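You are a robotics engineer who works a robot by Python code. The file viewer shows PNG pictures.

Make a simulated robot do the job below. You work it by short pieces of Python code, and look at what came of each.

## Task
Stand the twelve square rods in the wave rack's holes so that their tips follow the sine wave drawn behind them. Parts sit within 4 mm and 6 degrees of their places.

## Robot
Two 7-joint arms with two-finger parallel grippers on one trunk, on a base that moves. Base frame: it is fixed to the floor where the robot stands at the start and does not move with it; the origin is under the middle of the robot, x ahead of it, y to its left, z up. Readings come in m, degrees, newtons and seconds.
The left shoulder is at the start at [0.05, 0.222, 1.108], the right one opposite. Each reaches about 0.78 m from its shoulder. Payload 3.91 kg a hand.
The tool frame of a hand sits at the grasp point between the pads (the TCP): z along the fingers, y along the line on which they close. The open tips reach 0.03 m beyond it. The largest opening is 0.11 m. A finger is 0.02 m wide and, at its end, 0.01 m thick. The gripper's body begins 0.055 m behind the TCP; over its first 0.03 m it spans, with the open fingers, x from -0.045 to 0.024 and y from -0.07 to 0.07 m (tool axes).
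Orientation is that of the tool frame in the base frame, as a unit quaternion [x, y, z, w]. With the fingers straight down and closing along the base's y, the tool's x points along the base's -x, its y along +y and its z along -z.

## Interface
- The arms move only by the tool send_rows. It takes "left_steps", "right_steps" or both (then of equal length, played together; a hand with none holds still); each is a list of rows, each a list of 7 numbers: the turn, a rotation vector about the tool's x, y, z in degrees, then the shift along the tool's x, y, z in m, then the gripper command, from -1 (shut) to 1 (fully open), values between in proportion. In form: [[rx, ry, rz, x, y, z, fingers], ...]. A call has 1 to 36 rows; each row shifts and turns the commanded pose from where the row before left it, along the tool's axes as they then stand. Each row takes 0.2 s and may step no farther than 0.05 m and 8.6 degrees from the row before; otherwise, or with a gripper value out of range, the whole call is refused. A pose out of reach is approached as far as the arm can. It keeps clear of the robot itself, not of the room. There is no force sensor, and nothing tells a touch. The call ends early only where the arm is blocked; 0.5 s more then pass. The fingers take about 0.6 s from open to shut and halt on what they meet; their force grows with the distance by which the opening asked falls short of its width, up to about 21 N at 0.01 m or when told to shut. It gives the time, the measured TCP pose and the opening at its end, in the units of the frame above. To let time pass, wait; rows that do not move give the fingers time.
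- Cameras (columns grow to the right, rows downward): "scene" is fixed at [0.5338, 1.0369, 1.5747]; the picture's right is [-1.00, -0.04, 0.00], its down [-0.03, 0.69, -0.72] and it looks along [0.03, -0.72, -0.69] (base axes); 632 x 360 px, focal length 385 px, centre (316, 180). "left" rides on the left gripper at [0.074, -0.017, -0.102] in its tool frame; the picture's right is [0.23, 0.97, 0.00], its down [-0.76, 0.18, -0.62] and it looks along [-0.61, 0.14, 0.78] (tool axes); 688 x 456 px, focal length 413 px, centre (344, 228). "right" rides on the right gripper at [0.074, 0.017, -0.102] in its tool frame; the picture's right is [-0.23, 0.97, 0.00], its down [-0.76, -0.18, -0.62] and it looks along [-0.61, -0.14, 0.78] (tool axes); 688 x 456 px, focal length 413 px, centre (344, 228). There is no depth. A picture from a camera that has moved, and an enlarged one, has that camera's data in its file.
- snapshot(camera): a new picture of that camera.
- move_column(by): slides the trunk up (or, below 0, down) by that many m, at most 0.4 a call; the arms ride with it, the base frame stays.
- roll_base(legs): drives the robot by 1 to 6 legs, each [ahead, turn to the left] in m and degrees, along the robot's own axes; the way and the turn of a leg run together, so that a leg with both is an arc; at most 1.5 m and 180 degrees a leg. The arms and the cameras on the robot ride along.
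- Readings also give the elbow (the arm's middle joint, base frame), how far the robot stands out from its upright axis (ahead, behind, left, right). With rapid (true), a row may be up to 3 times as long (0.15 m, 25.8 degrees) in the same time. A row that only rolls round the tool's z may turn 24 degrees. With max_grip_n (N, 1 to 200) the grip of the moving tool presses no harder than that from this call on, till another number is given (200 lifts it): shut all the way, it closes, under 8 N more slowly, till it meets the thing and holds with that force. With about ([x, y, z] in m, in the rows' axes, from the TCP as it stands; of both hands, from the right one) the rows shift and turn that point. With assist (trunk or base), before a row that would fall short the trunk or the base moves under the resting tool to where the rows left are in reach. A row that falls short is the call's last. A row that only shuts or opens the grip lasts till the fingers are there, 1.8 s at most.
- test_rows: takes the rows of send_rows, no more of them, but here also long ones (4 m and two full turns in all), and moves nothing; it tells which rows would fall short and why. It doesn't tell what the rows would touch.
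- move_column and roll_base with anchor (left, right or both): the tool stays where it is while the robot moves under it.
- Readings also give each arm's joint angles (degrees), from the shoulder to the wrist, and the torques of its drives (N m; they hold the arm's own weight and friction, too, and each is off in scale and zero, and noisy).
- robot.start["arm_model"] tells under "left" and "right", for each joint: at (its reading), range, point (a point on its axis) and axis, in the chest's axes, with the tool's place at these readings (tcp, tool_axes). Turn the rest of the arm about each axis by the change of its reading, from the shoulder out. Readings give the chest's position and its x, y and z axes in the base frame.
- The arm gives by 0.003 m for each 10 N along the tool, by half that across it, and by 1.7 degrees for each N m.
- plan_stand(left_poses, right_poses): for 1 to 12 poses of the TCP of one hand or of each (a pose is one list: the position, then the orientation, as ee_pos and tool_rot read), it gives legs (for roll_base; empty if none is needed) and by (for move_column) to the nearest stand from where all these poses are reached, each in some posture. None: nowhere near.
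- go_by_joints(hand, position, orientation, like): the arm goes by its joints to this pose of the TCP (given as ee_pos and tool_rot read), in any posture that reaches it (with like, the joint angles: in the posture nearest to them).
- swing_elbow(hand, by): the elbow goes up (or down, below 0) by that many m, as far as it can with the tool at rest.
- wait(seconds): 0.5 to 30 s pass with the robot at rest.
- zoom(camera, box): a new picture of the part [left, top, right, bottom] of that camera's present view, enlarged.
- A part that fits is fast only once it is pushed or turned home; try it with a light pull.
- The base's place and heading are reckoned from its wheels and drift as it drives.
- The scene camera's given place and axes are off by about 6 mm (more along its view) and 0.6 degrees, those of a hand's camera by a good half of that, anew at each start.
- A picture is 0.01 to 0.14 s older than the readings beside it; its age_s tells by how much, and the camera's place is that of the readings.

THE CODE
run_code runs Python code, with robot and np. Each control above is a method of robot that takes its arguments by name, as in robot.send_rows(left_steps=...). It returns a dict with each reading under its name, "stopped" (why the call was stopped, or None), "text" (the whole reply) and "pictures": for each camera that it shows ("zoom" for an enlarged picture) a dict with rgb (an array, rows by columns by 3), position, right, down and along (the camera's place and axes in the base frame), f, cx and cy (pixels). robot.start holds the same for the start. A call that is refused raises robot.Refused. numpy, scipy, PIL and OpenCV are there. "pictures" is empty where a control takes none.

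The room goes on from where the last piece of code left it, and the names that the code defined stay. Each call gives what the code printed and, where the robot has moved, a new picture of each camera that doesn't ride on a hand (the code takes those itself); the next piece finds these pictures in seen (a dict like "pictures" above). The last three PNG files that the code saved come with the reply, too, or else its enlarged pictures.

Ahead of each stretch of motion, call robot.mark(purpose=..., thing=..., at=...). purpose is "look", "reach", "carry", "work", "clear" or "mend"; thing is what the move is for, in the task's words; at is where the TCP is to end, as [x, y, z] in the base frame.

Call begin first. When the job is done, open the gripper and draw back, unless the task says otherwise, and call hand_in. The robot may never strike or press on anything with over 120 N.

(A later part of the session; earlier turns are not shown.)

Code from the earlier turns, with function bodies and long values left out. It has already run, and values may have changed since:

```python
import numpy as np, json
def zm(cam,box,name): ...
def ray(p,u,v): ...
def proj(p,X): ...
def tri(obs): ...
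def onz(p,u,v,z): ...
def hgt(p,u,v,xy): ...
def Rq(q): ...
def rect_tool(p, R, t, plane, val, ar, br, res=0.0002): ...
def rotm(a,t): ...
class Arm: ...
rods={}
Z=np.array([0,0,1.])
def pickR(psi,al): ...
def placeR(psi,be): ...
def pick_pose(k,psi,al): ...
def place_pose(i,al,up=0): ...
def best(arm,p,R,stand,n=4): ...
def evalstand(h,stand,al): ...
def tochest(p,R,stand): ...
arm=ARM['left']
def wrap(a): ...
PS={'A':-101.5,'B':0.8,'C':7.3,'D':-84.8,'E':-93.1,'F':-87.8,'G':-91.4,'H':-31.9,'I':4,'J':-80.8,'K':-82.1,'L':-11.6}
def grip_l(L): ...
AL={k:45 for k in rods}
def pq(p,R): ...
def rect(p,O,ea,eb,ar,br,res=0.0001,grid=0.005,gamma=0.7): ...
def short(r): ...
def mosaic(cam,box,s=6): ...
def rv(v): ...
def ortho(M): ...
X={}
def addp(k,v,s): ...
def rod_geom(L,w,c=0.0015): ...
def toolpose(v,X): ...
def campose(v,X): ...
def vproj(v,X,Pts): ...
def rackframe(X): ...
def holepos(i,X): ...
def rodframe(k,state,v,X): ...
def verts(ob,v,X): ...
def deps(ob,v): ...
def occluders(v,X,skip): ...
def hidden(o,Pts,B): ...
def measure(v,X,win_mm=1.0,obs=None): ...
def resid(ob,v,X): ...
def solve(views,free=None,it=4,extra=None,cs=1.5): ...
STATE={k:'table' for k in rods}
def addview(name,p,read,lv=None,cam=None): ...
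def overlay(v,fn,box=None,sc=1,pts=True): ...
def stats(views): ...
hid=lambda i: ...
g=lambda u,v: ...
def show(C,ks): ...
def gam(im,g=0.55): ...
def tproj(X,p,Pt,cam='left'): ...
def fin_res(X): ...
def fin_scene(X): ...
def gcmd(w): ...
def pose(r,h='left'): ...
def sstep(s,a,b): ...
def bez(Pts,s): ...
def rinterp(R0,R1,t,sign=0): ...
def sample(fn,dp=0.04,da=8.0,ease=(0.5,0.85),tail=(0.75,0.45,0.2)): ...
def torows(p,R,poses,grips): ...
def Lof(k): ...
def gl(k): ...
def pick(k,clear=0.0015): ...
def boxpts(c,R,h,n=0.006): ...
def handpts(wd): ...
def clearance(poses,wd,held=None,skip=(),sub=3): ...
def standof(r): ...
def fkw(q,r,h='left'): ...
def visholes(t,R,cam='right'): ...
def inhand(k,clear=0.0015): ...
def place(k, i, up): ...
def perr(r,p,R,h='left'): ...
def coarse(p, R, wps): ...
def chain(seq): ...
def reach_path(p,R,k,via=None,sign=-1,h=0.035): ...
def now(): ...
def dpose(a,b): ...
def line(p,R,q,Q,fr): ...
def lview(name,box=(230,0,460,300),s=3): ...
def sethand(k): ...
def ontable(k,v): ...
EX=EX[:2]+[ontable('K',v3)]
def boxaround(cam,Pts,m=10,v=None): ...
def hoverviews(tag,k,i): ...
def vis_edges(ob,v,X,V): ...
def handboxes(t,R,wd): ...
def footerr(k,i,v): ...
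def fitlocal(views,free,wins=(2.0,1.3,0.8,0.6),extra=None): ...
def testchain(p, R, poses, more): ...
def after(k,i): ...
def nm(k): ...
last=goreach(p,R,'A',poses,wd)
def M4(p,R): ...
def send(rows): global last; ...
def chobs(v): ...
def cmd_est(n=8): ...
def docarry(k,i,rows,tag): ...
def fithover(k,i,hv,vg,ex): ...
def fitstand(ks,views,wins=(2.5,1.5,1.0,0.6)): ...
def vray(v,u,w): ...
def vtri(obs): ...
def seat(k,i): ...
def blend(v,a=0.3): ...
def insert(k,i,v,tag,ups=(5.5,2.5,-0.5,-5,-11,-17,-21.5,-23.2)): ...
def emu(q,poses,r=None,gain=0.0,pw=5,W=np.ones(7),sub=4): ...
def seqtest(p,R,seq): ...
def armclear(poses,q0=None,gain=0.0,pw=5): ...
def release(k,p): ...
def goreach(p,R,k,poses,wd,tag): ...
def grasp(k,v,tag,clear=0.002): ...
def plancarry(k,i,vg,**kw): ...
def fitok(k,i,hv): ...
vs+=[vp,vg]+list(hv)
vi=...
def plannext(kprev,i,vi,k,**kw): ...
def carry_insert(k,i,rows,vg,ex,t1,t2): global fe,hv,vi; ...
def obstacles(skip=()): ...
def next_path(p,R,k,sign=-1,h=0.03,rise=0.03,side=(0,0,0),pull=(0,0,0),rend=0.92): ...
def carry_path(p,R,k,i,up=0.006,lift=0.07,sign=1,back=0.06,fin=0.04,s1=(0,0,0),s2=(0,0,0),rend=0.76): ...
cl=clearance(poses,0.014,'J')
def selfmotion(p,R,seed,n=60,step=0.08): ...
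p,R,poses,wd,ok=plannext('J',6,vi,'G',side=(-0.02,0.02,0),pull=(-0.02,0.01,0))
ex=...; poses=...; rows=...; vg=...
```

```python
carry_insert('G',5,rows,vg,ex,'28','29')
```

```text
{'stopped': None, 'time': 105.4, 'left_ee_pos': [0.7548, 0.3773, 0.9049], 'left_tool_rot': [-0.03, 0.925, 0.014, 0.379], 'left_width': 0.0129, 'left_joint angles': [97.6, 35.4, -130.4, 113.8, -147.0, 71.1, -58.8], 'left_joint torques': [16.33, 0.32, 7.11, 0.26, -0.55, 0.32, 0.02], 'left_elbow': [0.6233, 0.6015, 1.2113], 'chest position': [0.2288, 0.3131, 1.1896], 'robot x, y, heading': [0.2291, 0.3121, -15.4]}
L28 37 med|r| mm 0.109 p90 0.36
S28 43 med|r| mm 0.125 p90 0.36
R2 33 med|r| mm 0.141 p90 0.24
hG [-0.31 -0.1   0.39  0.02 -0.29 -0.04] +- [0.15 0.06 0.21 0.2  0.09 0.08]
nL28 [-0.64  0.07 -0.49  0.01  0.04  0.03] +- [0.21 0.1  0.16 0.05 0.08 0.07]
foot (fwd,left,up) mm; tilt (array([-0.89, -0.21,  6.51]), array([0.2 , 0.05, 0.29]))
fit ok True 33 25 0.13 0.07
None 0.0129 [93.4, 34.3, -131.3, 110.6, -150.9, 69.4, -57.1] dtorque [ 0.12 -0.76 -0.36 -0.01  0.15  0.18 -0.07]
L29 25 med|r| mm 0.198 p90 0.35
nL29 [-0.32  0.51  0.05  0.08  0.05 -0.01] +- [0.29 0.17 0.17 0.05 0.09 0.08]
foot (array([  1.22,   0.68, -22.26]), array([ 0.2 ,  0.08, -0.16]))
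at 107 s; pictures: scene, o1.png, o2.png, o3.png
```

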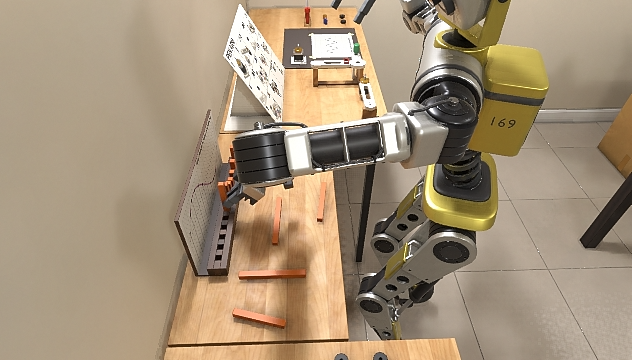

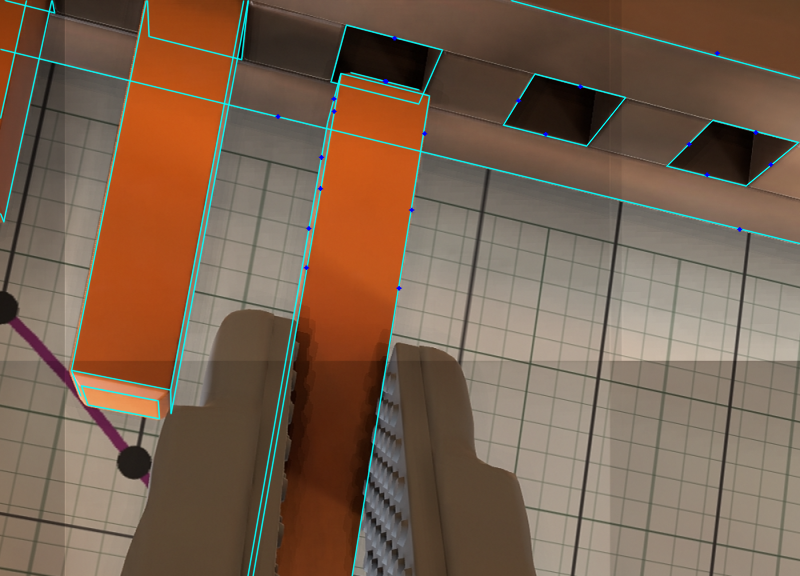

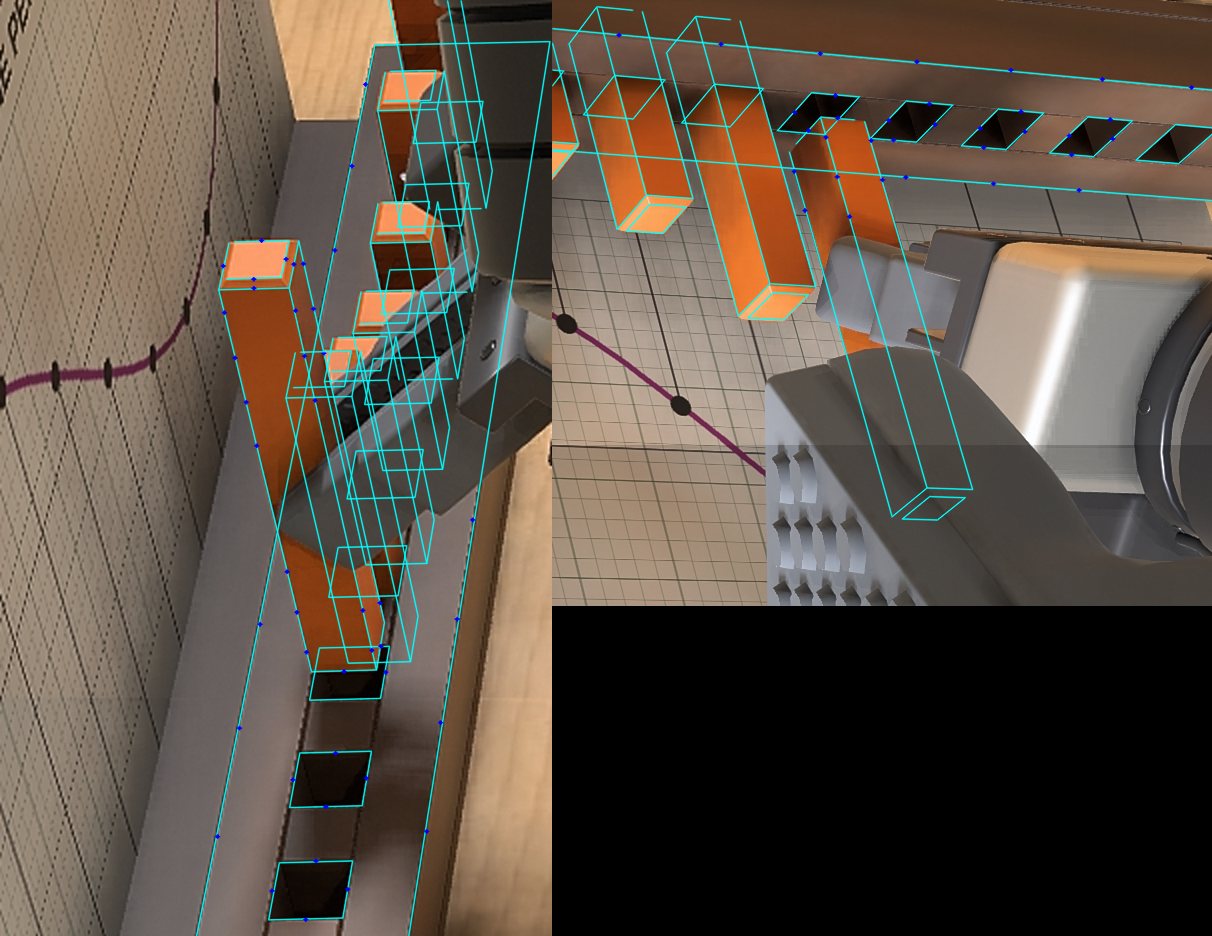

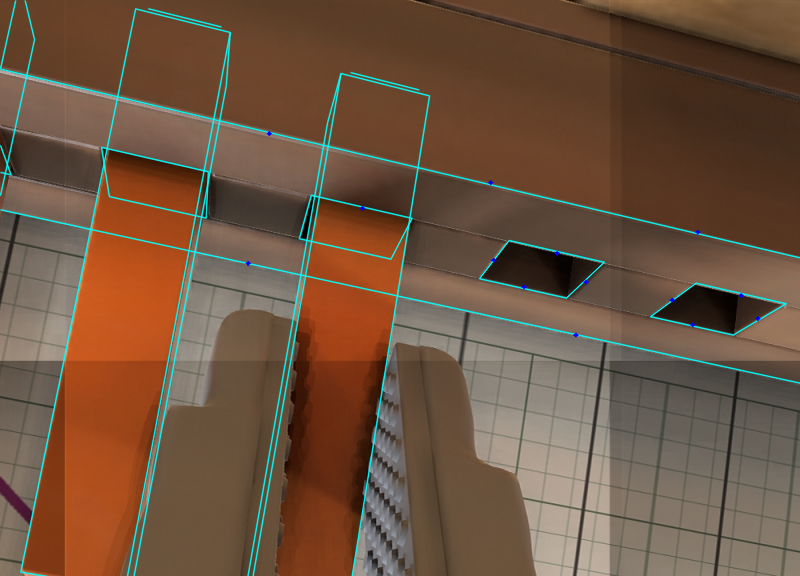

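```python
seat('G',5); p,R=blend(vi,0.7)
def jointpath(q0,q1,n=24):
    return [fkw(np.array(q0)+(np.array(q1)-np.array(q0))*t,last)[:2] for t in np.linspace(0,1,n)]
pr=p-R[:,2]*0.075
q0=emu(last['left_joint angles'],[(pr,R)],sub=8)[-1]; print('after retreat',pr,q0.round())
pg,Rg=pick('B'); 
for h in (0.04,0.07):
  pre=pg+Z*h-Rg[:,2]*0.006
  for seed in ([66,4,-109,88,23,-88,-63],[90,2,-130,90,40,-80,-45],[45,4,-85,88,0,-90,-85]):
    q1,e,m=arm.ik(*tochest(pre,Rg,standof(last)),np.radians(seed),ns=0); q1=np.degrees(q1); jp=jointpath(q0,q1)
    print(h,q1.round(),round(m),clearance(jp,0.03,sub=1)); print(np.array([a for a,_ in jp])[::3].round(3).T)
```

```text
after retreat [0.7037 0.3752 0.9303] [ 100.   36. -129.  126. -146.   80.  -55.]
0.04 [  71.    6. -105.   96.   27.  -94.  -65.] 21 {'hand-E': (21.6, 5)}
[[0.704 0.62  0.539 0.502 0.527 0.594 0.658 0.679]
 [0.375 0.317 0.242 0.16  0.094 0.064 0.081 0.136]
 [0.93  0.874 0.876 0.922 0.972 0.99  0.961 0.906]]
0.04 [  90.   -3. -125.   96.   46.  -82.  -48.] 20 {'hand-E': (18.1, 6)}
[[0.704 0.623 0.544 0.505 0.519 0.574 0.635 0.666]
 [0.375 0.331 0.269 0.193 0.122 0.08  0.086 0.136]
 [0.93  0.874 0.868 0.897 0.929 0.94  0.921 0.889]]
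0.04 [  48.    7.  -81.   96.    3. -101.  -88.] 14 {}
[[0.704 0.615 0.527 0.487 0.516 0.594 0.669 0.688]
 [0.375 0.298 0.211 0.128 0.07  0.054 0.081 0.139]
 [0.93  0.875 0.887 0.951 1.021 1.049 1.01  0.928]]
0.07 [  74.    6. -103.   99.   30.  -97.  -66.] 18 {}
[[0.704 0.618 0.536 0.5   0.526 0.595 0.66  0.679]
 [0.375 0.314 0.237 0.155 0.09  0.063 0.081 0.137]
 [0.93  0.877 0.886 0.938 0.995 1.016 0.989 0.934]]
0.07 [  93.   -2. -123.   99.   49.  -83.  -49.] 21 {}
[[0.704 0.622 0.543 0.504 0.519 0.576 0.637 0.667]
 [0.375 0.329 0.265 0.188 0.117 0.077 0.084 0.135]
 [0.93  0.878 0.877 0.912 0.951 0.966 0.95  0.918]]
0.07 [  50.    7.  -79.   99.    5. -105.  -89.] 10 {}
[[0.704 0.612 0.522 0.482 0.513 0.594 0.669 0.688]
 [0.375 0.295 0.205 0.123 0.069 0.055 0.083 0.14 ]
 [0.93  0.878 0.896 0.968 1.045 1.076 1.038 0.956]]
at 107 s; pictures: none, as the robot has not moved
```

```python
sv=dict(STATE)
for k in 'BF': STATE[k]=None
AL['F']=50; inhand('F',0.002); ph,Rh=place('F',3,-0.023); pr=ph-Rh[:,2]*0.08
q0,e,m=arm.ik(*tochest(pr,Rh,standof(last)),np.radians([97,50,-128,125,-148,70,-66]),ns=0.0); q0=np.degrees(q0); print(pr,q0.round(),m)
for k,seeds in (('I',([52,77,-108,127,-9,-64,-67],[85,70,-130,127,0,-60,-60])),('L',([61,97,-119,116,-33,-25,-61],[90,95,-135,116,-40,-30,-50]))):
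  pg,Rg=pick(k); pre=pg+Z*0.05-Rg[:,2]*0.006
  for seed in seeds:
    q1,e,m=arm.ik(*tochest(pre,Rg,standof(last)),np.radians(seed),ns=0); q1=np.degrees(q1); jp=jointpath(q0,q1)
    print(k,q1.round(),round(m),clearance(jp,0.03,sub=1)); print(np.array([a for a,_ in jp])[[0,3,6,9,12,15,18,21,23]].round(3).T)
STATE.update(sv)
```

```text
[0.7025 0.4348 0.9402] [ 102.   53. -128.  131. -145.   75.  -67.] 13.0148848360731
I [  58.   85. -105.  138.   -0.  -66.  -75.] 6 {}
[[0.703 0.622 0.555 0.532 0.556 0.61  0.658 0.668 0.646]
 [0.435 0.404 0.363 0.326 0.311 0.334 0.397 0.488 0.556]
 [0.94  0.892 0.895 0.93  0.966 0.977 0.955 0.912 0.884]]
I [  88.   84. -136.  138.   -1.  -66.  -71.] 6 {}
[[0.703 0.627 0.563 0.538 0.559 0.61  0.657 0.668 0.646]
 [0.435 0.415 0.381 0.345 0.327 0.345 0.403 0.491 0.556]
 [0.94  0.894 0.893 0.922 0.955 0.968 0.951 0.912 0.884]]
L [  57.  108. -107.  125.  -11.  -20.  -82.] 19 {}
[[0.703 0.642 0.589 0.563 0.569 0.6   0.635 0.652 0.645]
 [0.435 0.442 0.434 0.422 0.42  0.446 0.505 0.595 0.665]
 [0.94  0.889 0.87  0.876 0.891 0.901 0.9   0.89  0.884]]
L [  65.  109. -113.  125.   -5.  -20.  -90.] 19 {}
[[0.703 0.643 0.59  0.564 0.572 0.605 0.641 0.656 0.645]
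 [0.435 0.445 0.437 0.423 0.421 0.445 0.505 0.596 0.665]
 [0.94  0.89  0.873 0.881 0.898 0.909 0.907 0.895 0.884]]
at 107 s; pictures: none, as the robot has not moved
```

```python
AL['B']=50; AL['F']=50; AL['E']=52
C=solve(vs,it=2,extra=EX); fitlocal([vi],['n'+vi['name']],wins=(0.8,0.6))
p,R,poses,wd,ok=plannext('G',5,vi,'B',side=(-0.03,0,0)); 
inhand('B',0.002); tt=testchain(p,R,poses,after('B',4)); print(tt)
if ok and tt.startswith('every'):
    release('G',p); vp=goreach(p,R,'B',poses,wd,'30'); vg,ex=grasp('B',vp,'31'); poses,rows=plancarry('B',4,vg,lift=0.09)
```

```text
28
  every row is in reach
  {'hand-J': (2.8, 0), 'hand-G': (3.2, 0), 'hand-B': (24.1, 27)}
  ({}, 'margin', [74.0, 28.0, 16.0, 20.0, 0.0, 12.0, 59.0], 'end', [64.0, 5.0, -103.0, 94.0, -164.0, 98.0, 113.0])
  at grasp
  {'hand-table': (2.4, 1)}
  ({}, 'margin', [74.0, 27.0, 16.0, 20.0, 0.0, 12.0, 56.0], 'end', [63.0, 4.0, -107.0, 89.0, -164.0, 93.0, 116.0])
ok True
every row is in reach
pre [76.6, 0.0, -117.7, 94.0, -150.2, 92.1, 126.8] [0.6064, 0.4219, 1.1155] (array([-0.38,  1.44,  2.46]), array([-0.08, -0.22,  0.1 ]))
L30 16 med|r| mm 0.016 p90 0.14
nL30 [-0.86 -0.98 -0.49 -0.04  0.06 -0.02] +- [0.29 0.11 0.39 0.1  0.1  0.06]
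down None (array([ 0.42, -0.4 , -0.41]), array([-0.07, -0.17,  0.05])) [ 0.0001 -0.0001 -0.0004] elbow [0.5996, 0.4169, 1.0938]
shut 0.0129 [72.6, -1.1, -120.1, 88.0, -153.2, 88.3, 127.3]
L31 9 med|r| mm 0.081 p90 0.14
hB [-0.41  0.02 -0.71  0.12 -0.13 -0.03] +- [0.39 0.16 0.46 0.26 0.17 0.16]
nL31 [ 0.   -0.   -0.16 -0.    0.01  0.  ] +- [0.5  0.5  0.43 0.1  0.1  0.1 ]
29
  every row is in reach
  {'hand-G': (3.5, 27), 'rod-rack': (7.6, 27), 'rod-G': (12.4, 24), 'rod-table': (18.5, 0), 'hand-table': (21.1, 0)}
  ({}, 'margin', [51.0, 23.0, 0.0, 17.0, 13.0, 23.0, 46.0], 'end', [111.0, 32.0, -147.0, 115.0, -141.0, 57.0, -53.0])
  in hole
  {'hand-G': (2.5, 0), 'hand-rack': (19.1, 1)}
at 116 s; pictures: scene, o1.png, o2.png
```

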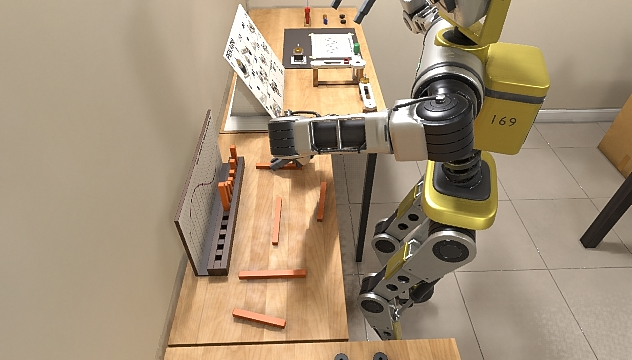

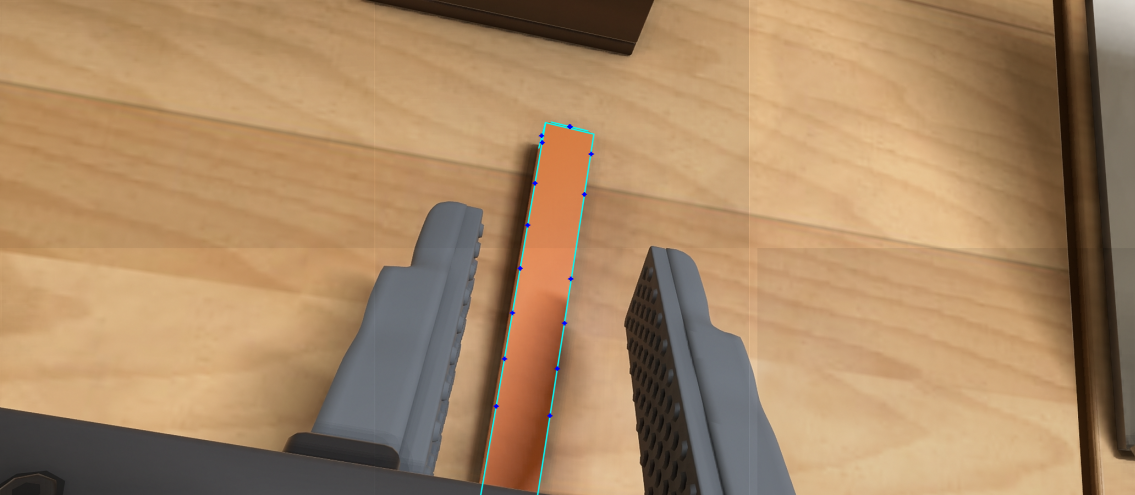

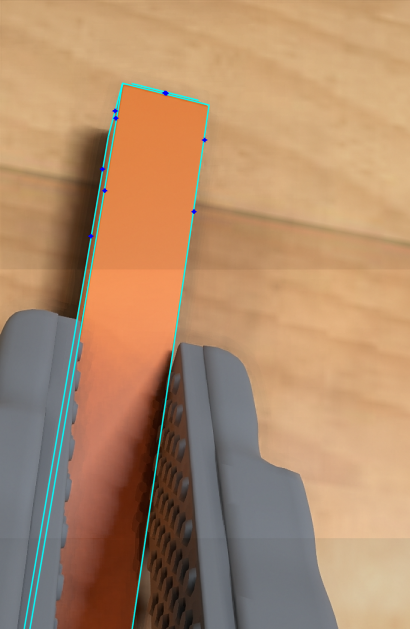

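```python
def carry_path(p,R,k,i,up=0.006,lift=0.07,sign=1,back=0.06,fin=0.04,s1=(0,0,0),s2=(0,0,0),s3=(0,0,0),rend=0.76):
    ph,Rh=place(k,i,up); f=rackframe(X)[1][:,0]
    top=max(ph[2]+0.03,p[2]+lift)
    a=np.r_[ph[:2]-f[:2]*back,top]+np.array(s3)
    ctl=[p,p+Z*(top-p[2])*1.3+np.array(s1),np.r_[(p*.4+a*.6)[:2]-f[:2]*0.02,top+0.02]+np.array(s2),a,a*0.6+0.4*np.r_[ph[:2],top],ph+Z*fin,ph]
    return sample(lambda s:(bez(ctl,s),rinterp(R,Rh,sstep(s,0.0,rend+.04)*0.5+0.5*np.clip((s-0.06)/(rend-.06),0,1),sign)),tail=(0.75,0.5,0.25,0.08))
def lagged(poses,a=0.45):
    out=[poses[0]]
    for q,Q in poses[1:]+[poses[-1]]*3:
        p_,R_=out[-1]; out.append((p_*a+q*(1-a),rinterp(R_,Q,1-a)))
    return out
def nearprofile(poses,k,nb):
    return [min([v[0] for a,v in clearance([ps],0.014,k).items() if a.endswith('-'+nb)]+[25]) for ps in poses[-9:]]
poses,rows=plancarry('B',4,vg,lift=0.09,back=0.075,s3=(0,0.02,0),rend=0.7)
print(nearprofile(poses,'B','G'),nearprofile(lagged(poses),'B','G'),clearance(lagged(poses),0.014,'B')); print(np.array([q for q,_ in poses])[-9:].round(3).T)
```

```text
29
  every row is in reach
  {'hand-G': (3.5, 27), 'rod-rack': (7.6, 27), 'rod-G': (16.0, 27), 'rod-table': (18.8, 0), 'hand-table': (21.3, 0)}
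  ({}, 'margin', [50.0, 23.0, 0.0, 14.0, 13.0, 23.0, 46.0], 'end', [111.0, 32.0, -147.0, 115.0, -141.0, 57.0, -53.0])
  in hole
  {'hand-G': (2.5, 0), 'hand-rack': (19.1, 1)}
[25, 25, 25, 25, 25, 9.9, 6.6, 3.6, 3.5] [25, 25, 16.7, 6.8, 6.2, 6.1, 4.7, 4.0, 3.7] {'hand-G': (3.7, 30), 'rod-rack': (8.0, 30), 'rod-G': (15.5, 25), 'rod-table': (18.8, 0), 'hand-table': (21.3, 0)}
[[0.696 0.701 0.706 0.712 0.719 0.74  0.754 0.756 0.756]
 [0.386 0.392 0.397 0.402 0.406 0.41  0.408 0.408 0.408]
 [0.945 0.944 0.943 0.942 0.941 0.935 0.922 0.913 0.91 ]]
at 116 s; pictures: scene
```

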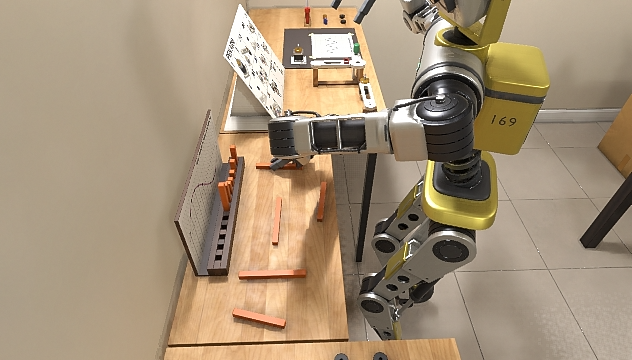

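```python
def carry_path(p,R,k,i,up=0.006,lift=0.07,sign=1,back=0.06,fin=0.04,s1=(0,0,0),s2=(0,0,0),s3=(0,0,0),rend=0.76):
    ph,Rh=place(k,i,up); f=rackframe(X)[1][:,0]
    top=max(ph[2]+0.03,p[2]+lift)
    a=np.r_[ph[:2]-f[:2]*back,top]+np.array(s3)
    ctl=[p,p+Z*(top-p[2])*1.3+np.array(s1),np.r_[(p*.4+a*.6)[:2]-f[:2]*0.02,top+0.02]+np.array(s2),a,a*0.6+0.4*np.r_[ph[:2],top],ph+Z*fin,ph]
    return sample(lambda s:(bez(ctl,s),rinterp(R,Rh,sstep(s,0.0,rend+.04)*0.5+0.5*np.clip((s-0.06)/(rend-.06),0,1),sign)),tail=(0.7,0.5,0.36,0.24,0.14,0.06))
poses,rows=plancarry('B',4,vg,lift=0.09,back=0.075,s3=(0,0.02,0),rend=0.7)
carry_insert('B',4,rows,vg,ex,'32','33')
```

```text
31
  every row is in reach
  {'hand-G': (3.5, 29), 'rod-rack': (7.6, 29), 'rod-G': (16.0, 29), 'rod-table': (18.4, 0), 'hand-table': (21.0, 0)}
  ({}, 'margin', [50.0, 23.0, 0.0, 14.0, 13.0, 23.0, 46.0], 'end', [111.0, 32.0, -147.0, 115.0, -141.0, 57.0, -53.0])
  in hole
  {'hand-G': (2.5, 0), 'hand-rack': (19.1, 1)}
{'stopped': None, 'time': 122.1, 'left_ee_pos': [0.7561, 0.4079, 0.9105], 'left_tool_rot': [-0.029, 0.94, 0.011, 0.34], 'left_width': 0.0129, 'left_joint angles': [98.3, 43.8, -128.1, 115.6, -143.1, 67.1, -67.7], 'left_joint torques': [15.36, 0.05, 7.43, 0.63, -0.58, 0.12, 0.05], 'left_elbow': [0.6066, 0.6394, 1.2128], 'chest position': [0.2271, 0.3146, 1.1894], 'robot x, y, heading': [0.2291, 0.3121, -15.4]}
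L32 35 med|r| mm 0.079 p90 0.25
S32 48 med|r| mm 0.109 p90 0.30
R2 36 med|r| mm 0.225 p90 0.48
hB [-0.45 -0.14 -0.76  0.06 -0.22  0.12] +- [0.16 0.09 0.19 0.2  0.08 0.09]
nL32 [ 0.48 -0.53  0.23  0.02 -0.04  0.01] +- [0.19 0.1  0.17 0.06 0.07 0.07]
foot (fwd,left,up) mm; tilt (array([0.08, 0.26, 8.79]), array([ 0.23, -0.01,  0.04]))
fit ok True 40 25 0.12 0.08
None 0.0129 [93.5, 42.1, -128.7, 112.2, -147.4, 65.5, -65.0] dtorque [ 0.28 -0.66 -0.17 -0.44  0.03  0.11 -0.04]
L33 24 med|r| mm 0.143 p90 0.39
nL33 [ 0.2   0.02  0.16  0.01  0.03 -0.01] +- [0.28 0.17 0.19 0.05 0.09 0.08]
foot (array([  0.17,  -0.25, -22.86]), array([0.22, 0.  , 0.04]))
at 124 s; pictures: scene, o1.png, o2.png, o3.png
```

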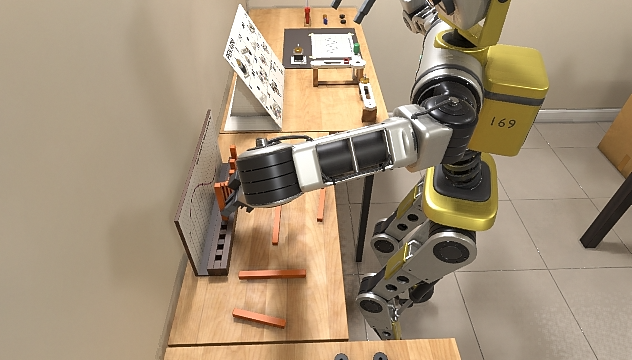

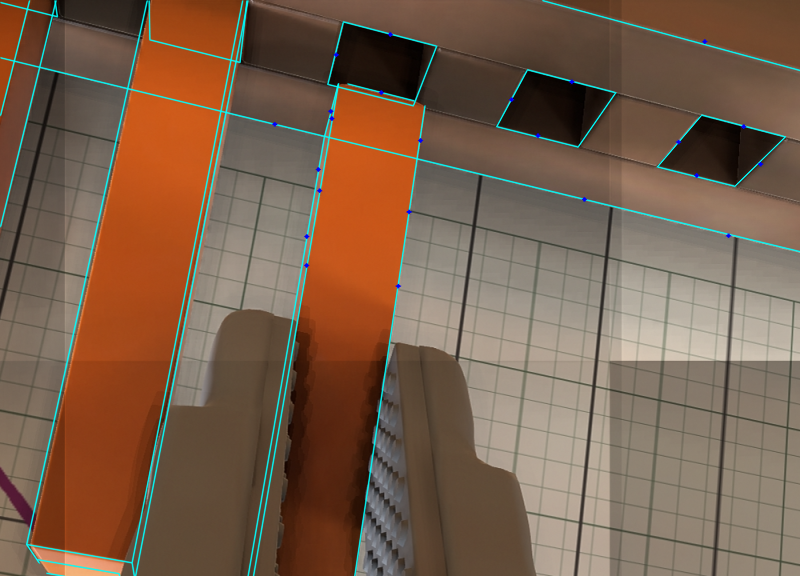

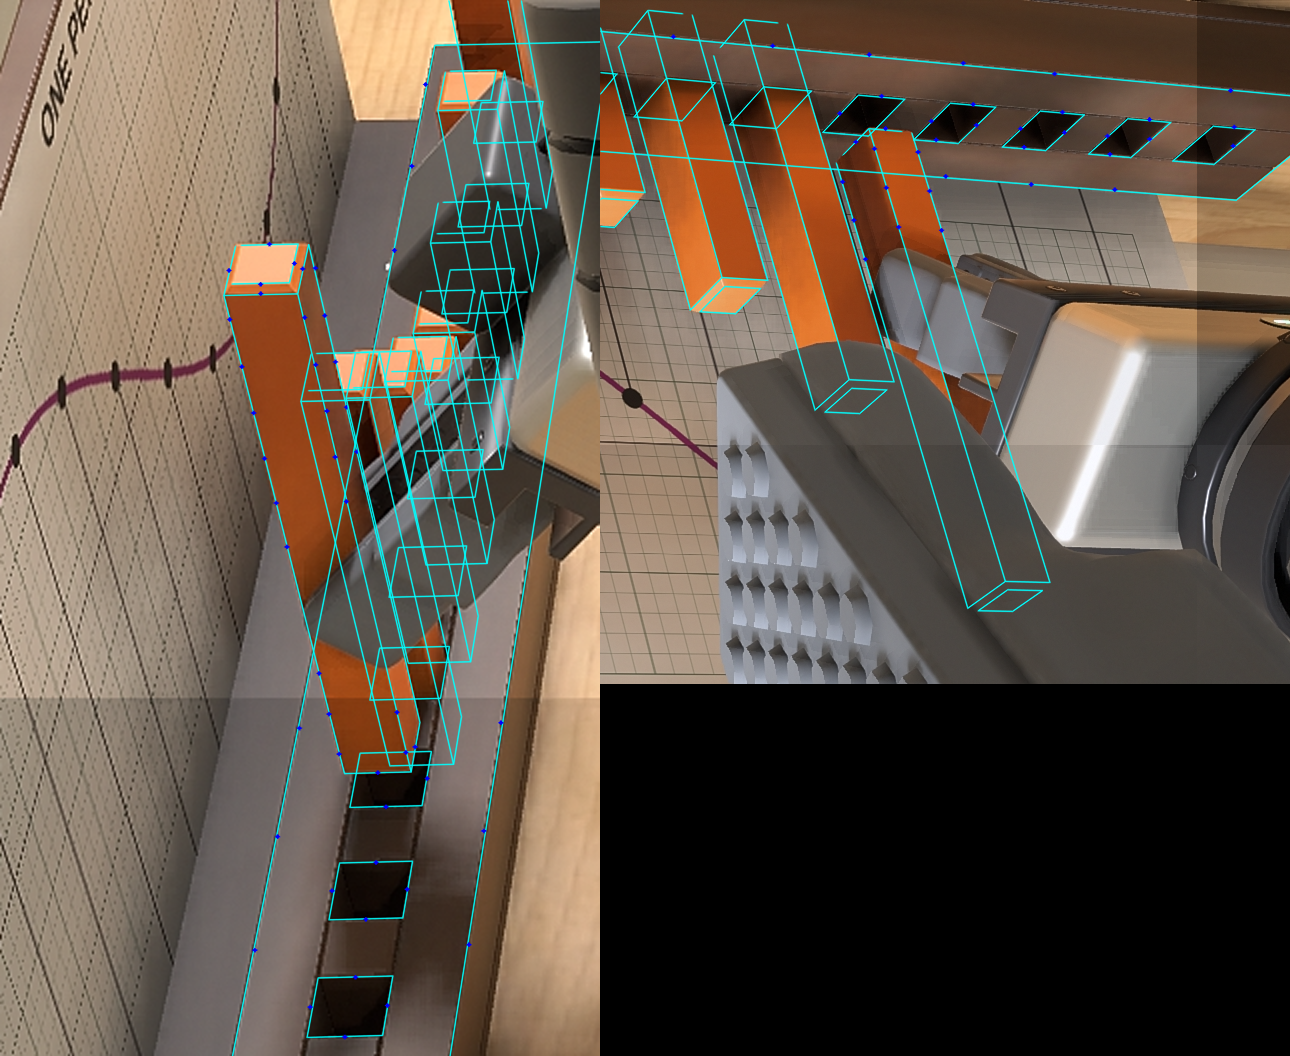

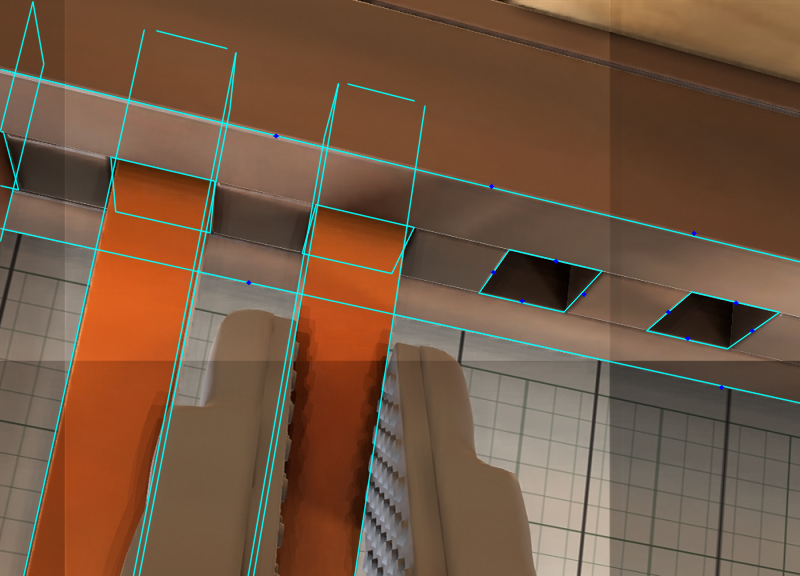

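```python
p,R,poses,wd,ok=plannext('B',4,vi,'F',side=(-0.03,0.0,0),pull=(-0.005,0.0,0))
inhand('F',0.002); tt=testchain(p,R,poses,after('F',3)); print(tt)
if ok and tt.startswith('every'):
    release('B',p); vp=goreach(p,R,'F',poses,wd,'34'); vg,ex=grasp('F',vp,'35'); poses,rows=plancarry('F',3,vg,lift=0.09,back=0.075,s3=(0,0.01,0),rend=0.7)
    print(nearprofile(lagged(poses),'F','B'),clearance(lagged(poses),0.014,'F'))
```

```text
20
  every row is in reach
  {'hand-G': (2.4, 0), 'hand-B': (3.5, 0), 'hand-F': (24.1, 19)}
  ({}, 'margin', [70.0, 66.0, 19.0, 20.0, 17.0, 45.0, 97.0], 'end', [68.0, 69.0, -106.0, 109.0, -52.0, 23.0, -75.0])
  at grasp
  {'hand-table': (2.4, 1)}
  ({}, 'margin', [70.0, 66.0, 19.0, 20.0, 17.0, 45.0, 90.0], 'end', [62.0, 65.0, -104.0, 104.0, -48.0, 21.0, -82.0])
ok True
every row is in reach
pre [64.5, 69.0, -102.5, 108.1, -53.0, 23.5, -75.3] [0.518, 0.7447, 1.1391] (array([ 1.16, -1.33,  0.78]), array([-0.04, -0.21, -0.15]))
L34 43 med|r| mm 0.073 p90 0.17
nL34 [-0.36  0.71  0.42  0.17 -0.   -0.05] +- [0.08 0.15 0.21 0.06 0.09 0.04]
down None (array([ 0.45,  0.89, -0.19]), array([ 0.02, -0.2 ,  0.23])) [ 0.0001  0.0004 -0.0003] elbow [0.5185, 0.7375, 1.1196]
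shut 0.0131 [57.9, 65.2, -100.0, 103.1, -49.8, 21.4, -81.6]
L35 10 med|r| mm 0.086 p90 0.13
hF [ 0.88  0.07 -1.1   0.27 -0.14  0.05] +- [0.39 0.15 0.45 0.26 0.17 0.14]
nL35 [ 0.    0.   -0.07  0.01  0.   -0.  ] +- [0.5  0.5  0.43 0.1  0.1  0.1 ]
23
  every row is in reach
  {'hand-B': (3.1, 21), 'rod-rack': (8.9, 21), 'rod-B': (15.8, 21), 'rod-table': (18.9, 0), 'hand-table': (21.5, 0)}
  ({}, 'margin', [74.0, 75.0, 25.0, 16.0, 16.0, 41.0, 95.0], 'end', [92.0, 52.0, -122.0, 117.0, -148.0, 68.0, -74.0])
  in hole
  {'hand-B': (2.4, 1), 'hand-rack': (20.4, 1)}
[25, 16.8, 7.6, 6.5, 6.2, 4.5, 3.7, 3.3, 3.2] {'hand-B': (3.2, 24), 'rod-rack': (9.2, 24), 'rod-B': (15.8, 24), 'rod-table': (18.9, 0), 'hand-table': (21.5, 0)}
at 131 s; pictures: scene, o1.png, o2.png
```

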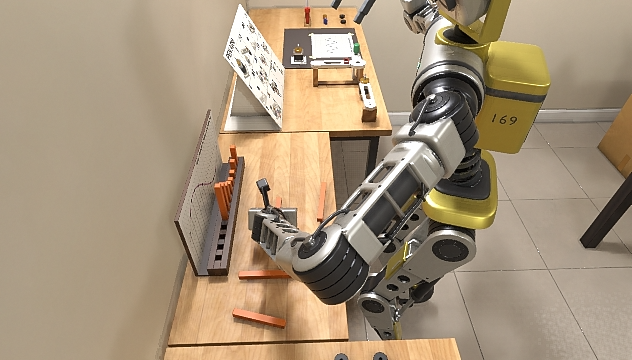

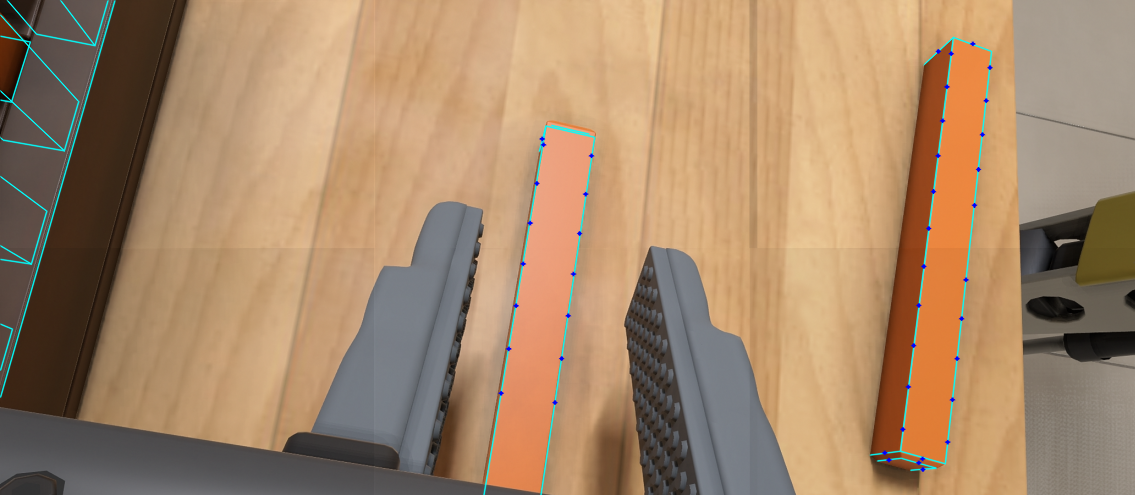

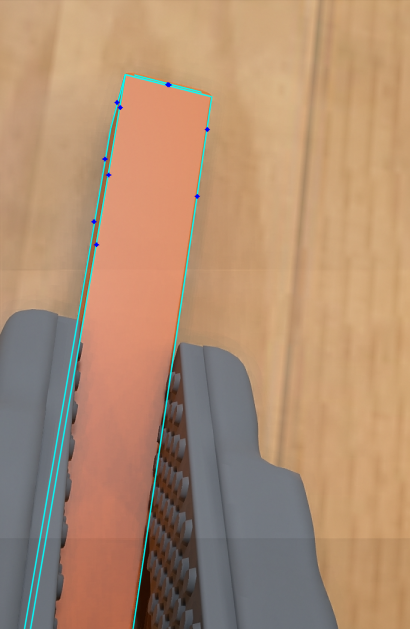

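```python
carry_insert('F',3,rows,vg,ex,'36','37')
```

```text
{'stopped': None, 'time': 136.0, 'left_ee_pos': [0.7526, 0.4363, 0.9114], 'left_tool_rot': [-0.031, 0.94, 0.012, 0.341], 'left_width': 0.0131, 'left_joint angles': [94.8, 50.9, -125.8, 117.3, -147.5, 66.4, -71.2], 'left_joint torques': [14.96, 0.38, 7.66, 0.82, -0.54, 0.08, -0.05], 'left_elbow': [0.5884, 0.6746, 1.2015], 'chest position': [0.2293, 0.3136, 1.1973], 'robot x, y, heading': [0.2291, 0.3121, -15.4]}
L36 31 med|r| mm 0.083 p90 0.25
S36 54 med|r| mm 0.104 p90 0.33
R2 28 med|r| mm 0.165 p90 0.24
hF [ 1.04  0.06 -1.39 -0.06 -0.08 -0.05] +- [0.18 0.09 0.2  0.19 0.08 0.08]
nL36 [ 0.34 -0.36  0.51 -0.05 -0.01  0.03] +- [0.2  0.11 0.18 0.06 0.08 0.07]
foot (fwd,left,up) mm; tilt (array([-0.53, -0.35,  8.28]), array([-0.04, -0.01,  0.25]))
fit ok True 44 20 0.11 0.09
None 0.0131 [90.1, 49.2, -126.4, 113.9, -151.8, 64.6, -68.3] dtorque [-0.33 -0.46 -0.31 -0.09 -0.02  0.18  0.05]
L37 20 med|r| mm 0.114 p90 0.43
nL37 [ 0.53 -0.1  -0.02 -0.01  0.04 -0.03] +- [0.28 0.18 0.2  0.06 0.09 0.09]
foot (array([ -0.36,   0.48, -22.62]), array([-0.13, -0.03,  0.31]))
at 138 s; pictures: scene, o1.png, o2.png, o3.png
```

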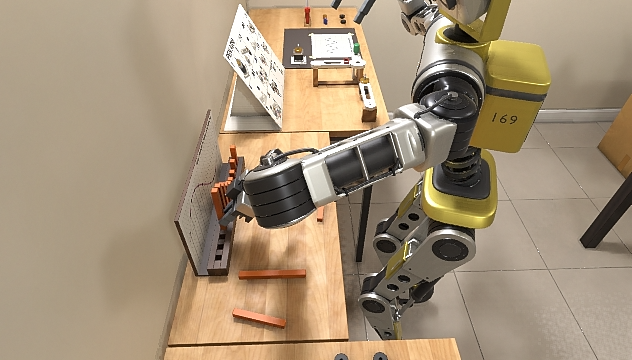

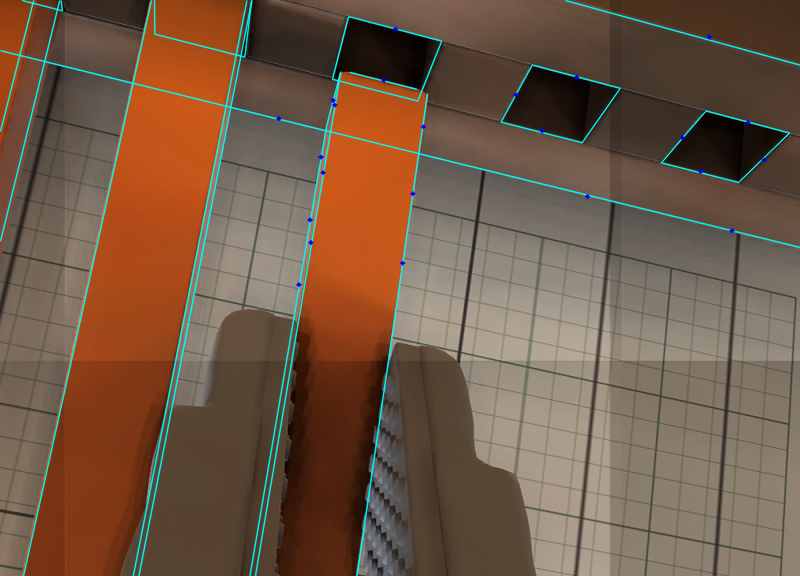

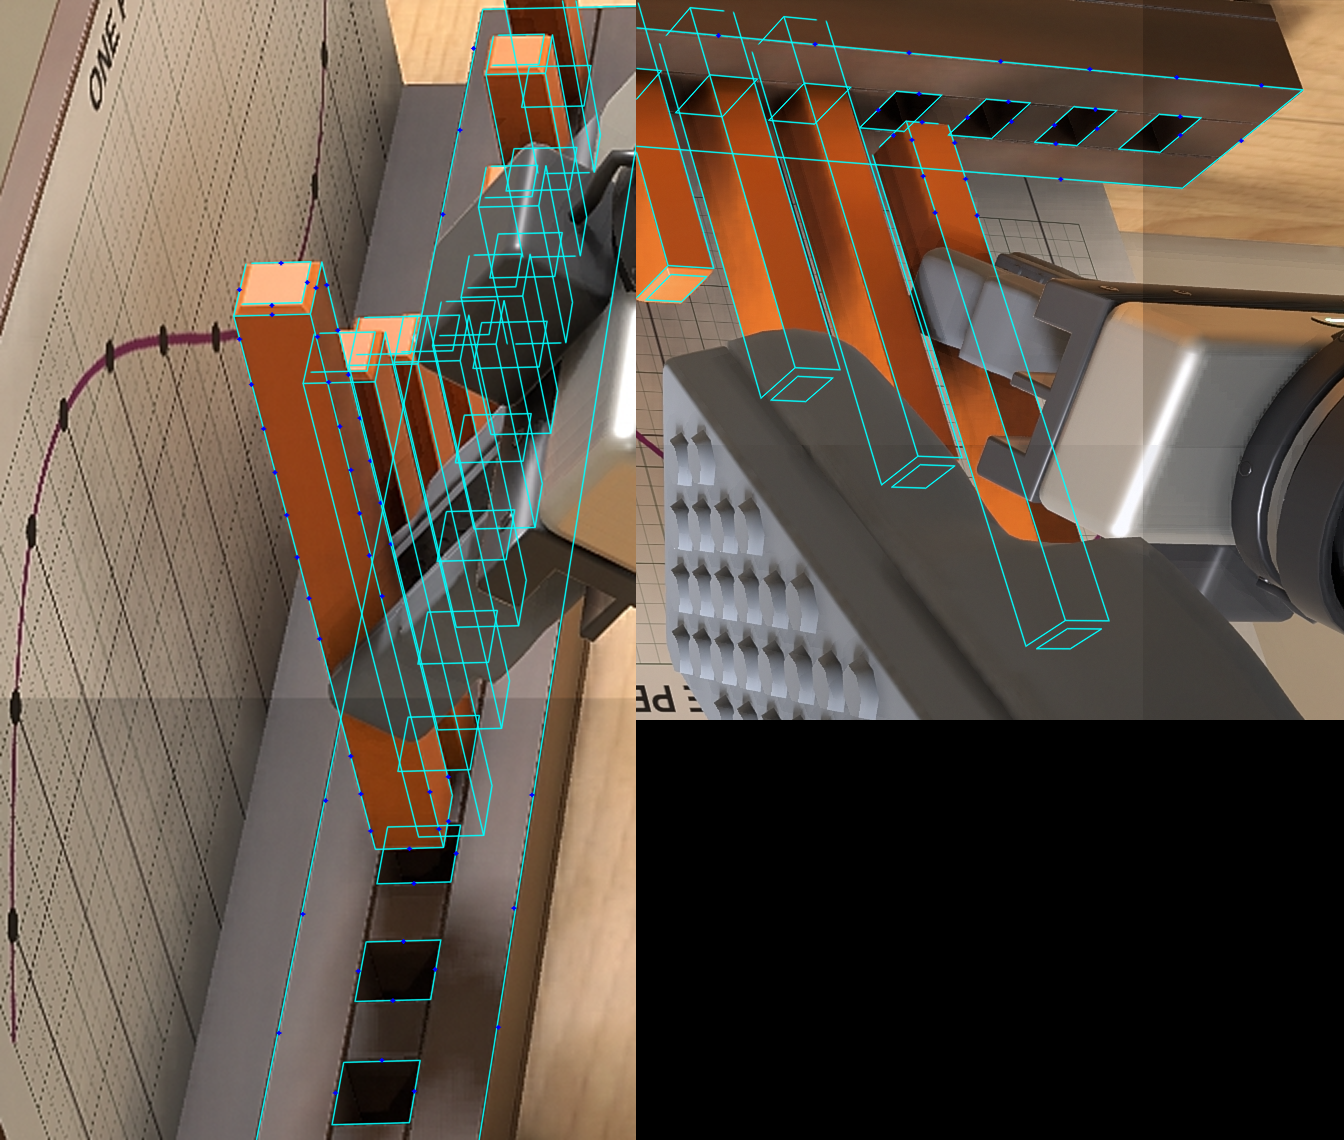

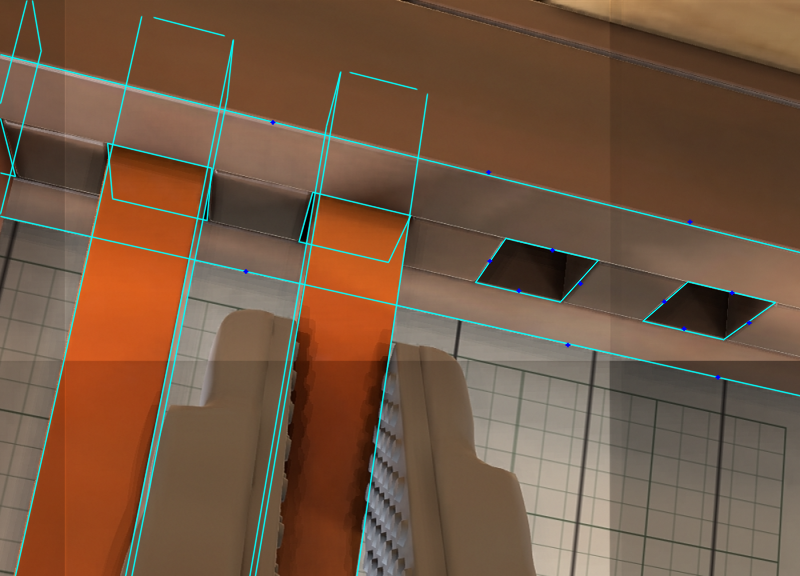

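```python
p,R,poses,wd,ok=plannext('F',3,vi,'E',side=(-0.02,0.0,0))
inhand('E',0.002); tt=testchain(p,R,poses,after('E',1)); print(tt)
sv=dict(STATE); STATE['E']='rack'; rods['E']['hole']=1; addp('pE',[0,0,.0014,0,0,0],[1]*6)
GL={}
def gl(k): return GL.get(k,{0:0.042,1:0.046,2:0.049}.get(rods[k]['cls'],0.055))
# switch to L
ph,Rh=place('E',1,-0.023); pr=ph-Rh[:,2]*0.08
q0=np.degrees(arm.ik(*tochest(pr,Rh,standof(last)),np.radians([95,63,-125,130,-148,68,-75]),ns=0.0)[0]); print(pr,q0.round())
pg,Rg=pick('L'); pre=pg+Z*0.06-Rg[:,2]*0.006
q1=np.degrees(arm.ik(*tochest(pre,Rg,standof(last)),np.radians([65,105,-113,120,-5,-20,-90]),ns=0)[0]); jp=jointpath(q0,q1)
print('switch',q1.round(),clearance(jp,0.03,sub=1)); print(np.array([a for a,_ in jp])[[0,3,6,9,12,15,18,21,23]].round(3).T)
inhand('L',0.002); STATE['L']='hand'; qa=emu(q1,[(pg,Rg)],sub=8)[-1]; ps=carry_path(pg,Rg,'L',0,up=0.008,lift=0.08)
print('L carry',len(ps),armclear(ps,qa),clearance(ps,0.014,'L')); qb=emu(qa,ps+[place('L',0,-0.023)])[-1]
STATE['L']='rack'; rods['L']['hole']=0; addp('pL',[0,0,.0014,0,0,0],[1]*6)
for al,l in ((45,0.055),(40,0.048)):
    AL['I']=al; GL['I']=l; STATE['I']='table'; inhand('I',0.002); pg,Rg=pick('I')
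    ps,w_=next_path(*place('L',0,-0.023),'I',rise=0.0); print('I reach',len(ps),armclear(ps+[(pg,Rg)],qb),clearance(ps,w_)); qc=emu(qb,ps+[(pg,Rg)])[-1]
    STATE['I']='hand'; ps=carry_path(pg,Rg,'I',2,up=0.008,lift=0.07,back=0.07,rend=0.7); print('I carry',len(ps),armclear(ps,qc),clearance(ps,0.014,'I'))
STATE.update(sv)
```

```text
20
  every row is in reach
  {'hand-B': (2.7, 1), 'hand-F': (3.2, 0), 'hand-E': (23.9, 19)}
  ({}, 'margin', [74.0, 73.0, 21.0, 12.0, 13.0, 45.0, 103.0], 'end', [63.0, 64.0, -112.0, 125.0, -112.0, 11.0, -20.0])
  at grasp
  {'hand-table': (2.4, 1)}
  ({}, 'margin', [74.0, 73.0, 21.0, 12.0, 13.0, 45.0, 103.0], 'end', [58.0, 60.0, -111.0, 119.0, -115.0, 8.0, -20.0])
ok True
every row is in reach
[0.7015 0.4946 0.9429] [  99.   70. -126.  133. -148.   70.  -80.]
switch [  65.  109. -112.  126.   -5.  -20.  -90.] {}
[[0.701 0.644 0.598 0.577 0.586 0.614 0.643 0.655 0.645]
 [0.495 0.489 0.472 0.455 0.452 0.475 0.528 0.606 0.665]
 [0.943 0.899 0.887 0.895 0.911 0.922 0.92  0.907 0.894]]
L carry 28 ({}, 'margin', [7.0, 0.0, 18.0, 7.0, 139.0, 64.0, 0.0], 'end', [-59.0, 147.0, -6.0, 124.0, 5.0, -50.0, -172.0]) {'hand-E': (6.0, 27), 'rod-rack': (8.0, 27), 'rod-E': (16.0, 27), 'rod-table': (18.9, 0), 'hand-table': (21.5, 0)}
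I reach 28 ({}, 'margin', [0.0, 0.0, 128.0, 6.0, 156.0, 44.0, 0.0], 'end', [-66.0, 133.0, 5.0, 129.0, -8.0, -71.0, -26.0]) {'hand-E': (2.5, 0), 'hand-L': (3.5, 0), 'hand-I': (24.5, 27)}
I carry 30 ({}, 'margin', [0.0, 0.0, 136.0, 1.0, 143.0, 45.0, 0.0], 'end', [-62.0, 147.0, 4.0, 123.0, 18.0, -53.0, -172.0]) {'hand-E': (5.7, 26), 'hand-F': (6.0, 29), 'rod-rack': (8.0, 29), 'rod-E': (15.5, 25), 'rod-F': (16.0, 29), 'rod-table': (18.7, 0), 'hand-table': (21.3, 0)}
I reach 28 ({}, 'margin', [0.0, 0.0, 124.0, 7.0, 150.0, 50.0, 0.0], 'end', [-66.0, 126.0, 9.0, 127.0, -2.0, -60.0, -37.0]) {'hand-E': (2.5, 0), 'hand-L': (3.5, 0), 'hand-I': (24.8, 27)}
I carry 30 ({}, 'margin', [0.0, 0.0, 131.0, 4.0, 142.0, 43.0, 0.0], 'end', [-66.0, 147.0, 6.0, 122.0, 16.0, -63.0, -172.0]) {'hand-E': (5.7, 26), 'hand-F': (6.0, 29), 'rod-rack': (8.0, 29), 'rod-E': (15.5, 25), 'rod-F': (16.0, 29), 'rod-table': (18.6, 0), 'hand-table': (21.2, 0)}
at 138 s; pictures: scene
```

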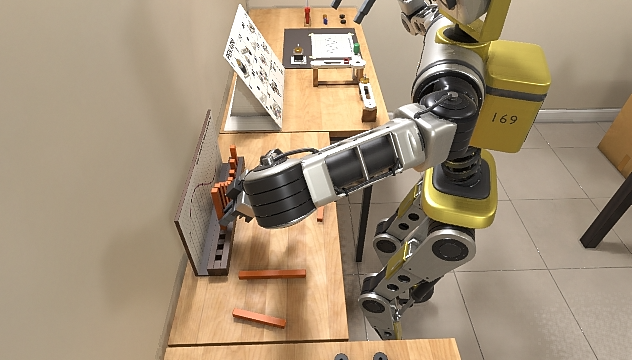

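```python
sv=dict(STATE); STATE['E']='rack'
pg,Rg=pick('L'); STATE['L']='hand'; qa=emu(q1,[(pg,Rg)],sub=8)[-1]; ps=carry_path(pg,Rg,'L',0,up=0.008,lift=0.08,sign=-1)
print('L carry',len(ps),armclear(ps,qa,0.3,9),clearance(ps,0.014,'L')); qb=emu(qa,ps+[place('L',0,-0.023)],gain=0.3,pw=9)[-1]
STATE['L']='rack'
for al,l in ((45,0.055),(40,0.048)):
    AL['I']=al; GL['I']=l; STATE['I']='table'; inhand('I',0.002); pg,Rg=pick('I')
    ps,w_=next_path(*place('L',0,-0.023),'I',rise=0.0,sign=1); print('I reach',len(ps),armclear(ps+[(pg,Rg)],qb,0.3,9),clearance(ps,w_)); qc=emu(qb,ps+[(pg,Rg)],gain=0.3,pw=9)[-1]
    STATE['I']='hand'; ps=carry_path(pg,Rg,'I',2,up=0.008,lift=0.07,back=0.07,rend=0.7,sign=-1); print('I carry',len(ps),armclear(ps,qc,0.3,9),clearance(ps,0.014,'I'))
STATE.update(sv); print(STATE)
```

```text
L carry 31 ({}, 'margin', [86.0, 37.0, 19.0, 5.0, 143.0, 48.0, 77.0], 'end', [71.0, 74.0, -102.0, 122.0, 18.0, -62.0, 95.0]) {'hand-E': (6.0, 30), 'rod-rack': (8.0, 30), 'rod-E': (16.0, 30), 'rod-table': (18.8, 0), 'hand-table': (21.4, 0)}
I reach 28 ({}, 'margin', [100.0, 63.0, 36.0, 6.0, 150.0, 46.0, 73.0], 'end', [54.0, 77.0, -111.0, 127.0, -9.0, -64.0, -66.0]) {'hand-E': (2.5, 0), 'hand-L': (3.5, 0), 'hand-I': (24.5, 27)}
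I carry 30 ({}, 'margin', [110.0, 63.0, 38.0, 1.0, 145.0, 33.0, 84.0], 'end', [48.0, 62.0, -75.0, 121.0, 17.0, -75.0, 88.0]) {'hand-E': (5.7, 26), 'hand-F': (6.0, 29), 'rod-rack': (8.0, 29), 'rod-E': (15.5, 25), 'rod-F': (16.0, 29), 'rod-table': (18.7, 0), 'hand-table': (21.3, 0)}
I reach 28 ({}, 'margin', [100.0, 61.0, 38.0, 7.0, 150.0, 49.0, 73.0], 'end', [57.0, 78.0, -109.0, 126.0, 1.0, -60.0, -72.0]) {'hand-E': (2.5, 0), 'hand-L': (3.5, 0), 'hand-I': (24.8, 27)}
I carry 30 ({}, 'margin', [108.0, 62.0, 39.0, 4.0, 149.0, 35.0, 79.0], 'end', [47.0, 61.0, -78.0, 120.0, 7.0, -74.0, 93.0]) {'hand-E': (5.7, 26), 'hand-F': (6.0, 29), 'rod-rack': (8.0, 29), 'rod-E': (15.5, 25), 'rod-F': (16.0, 29), 'rod-table': (18.6, 0), 'hand-table': (21.2, 0)}
{'A': 'rack', 'B': 'rack', 'C': 'rack', 'D': 'rack', 'E': 'table', 'F': 'rack', 'G': 'rack', 'H': 'rack', 'I': 'table', 'J': 'rack', 'K': 'rack', 'L': 'table'}
at 138 s; pictures: none, as the robot has not moved
```

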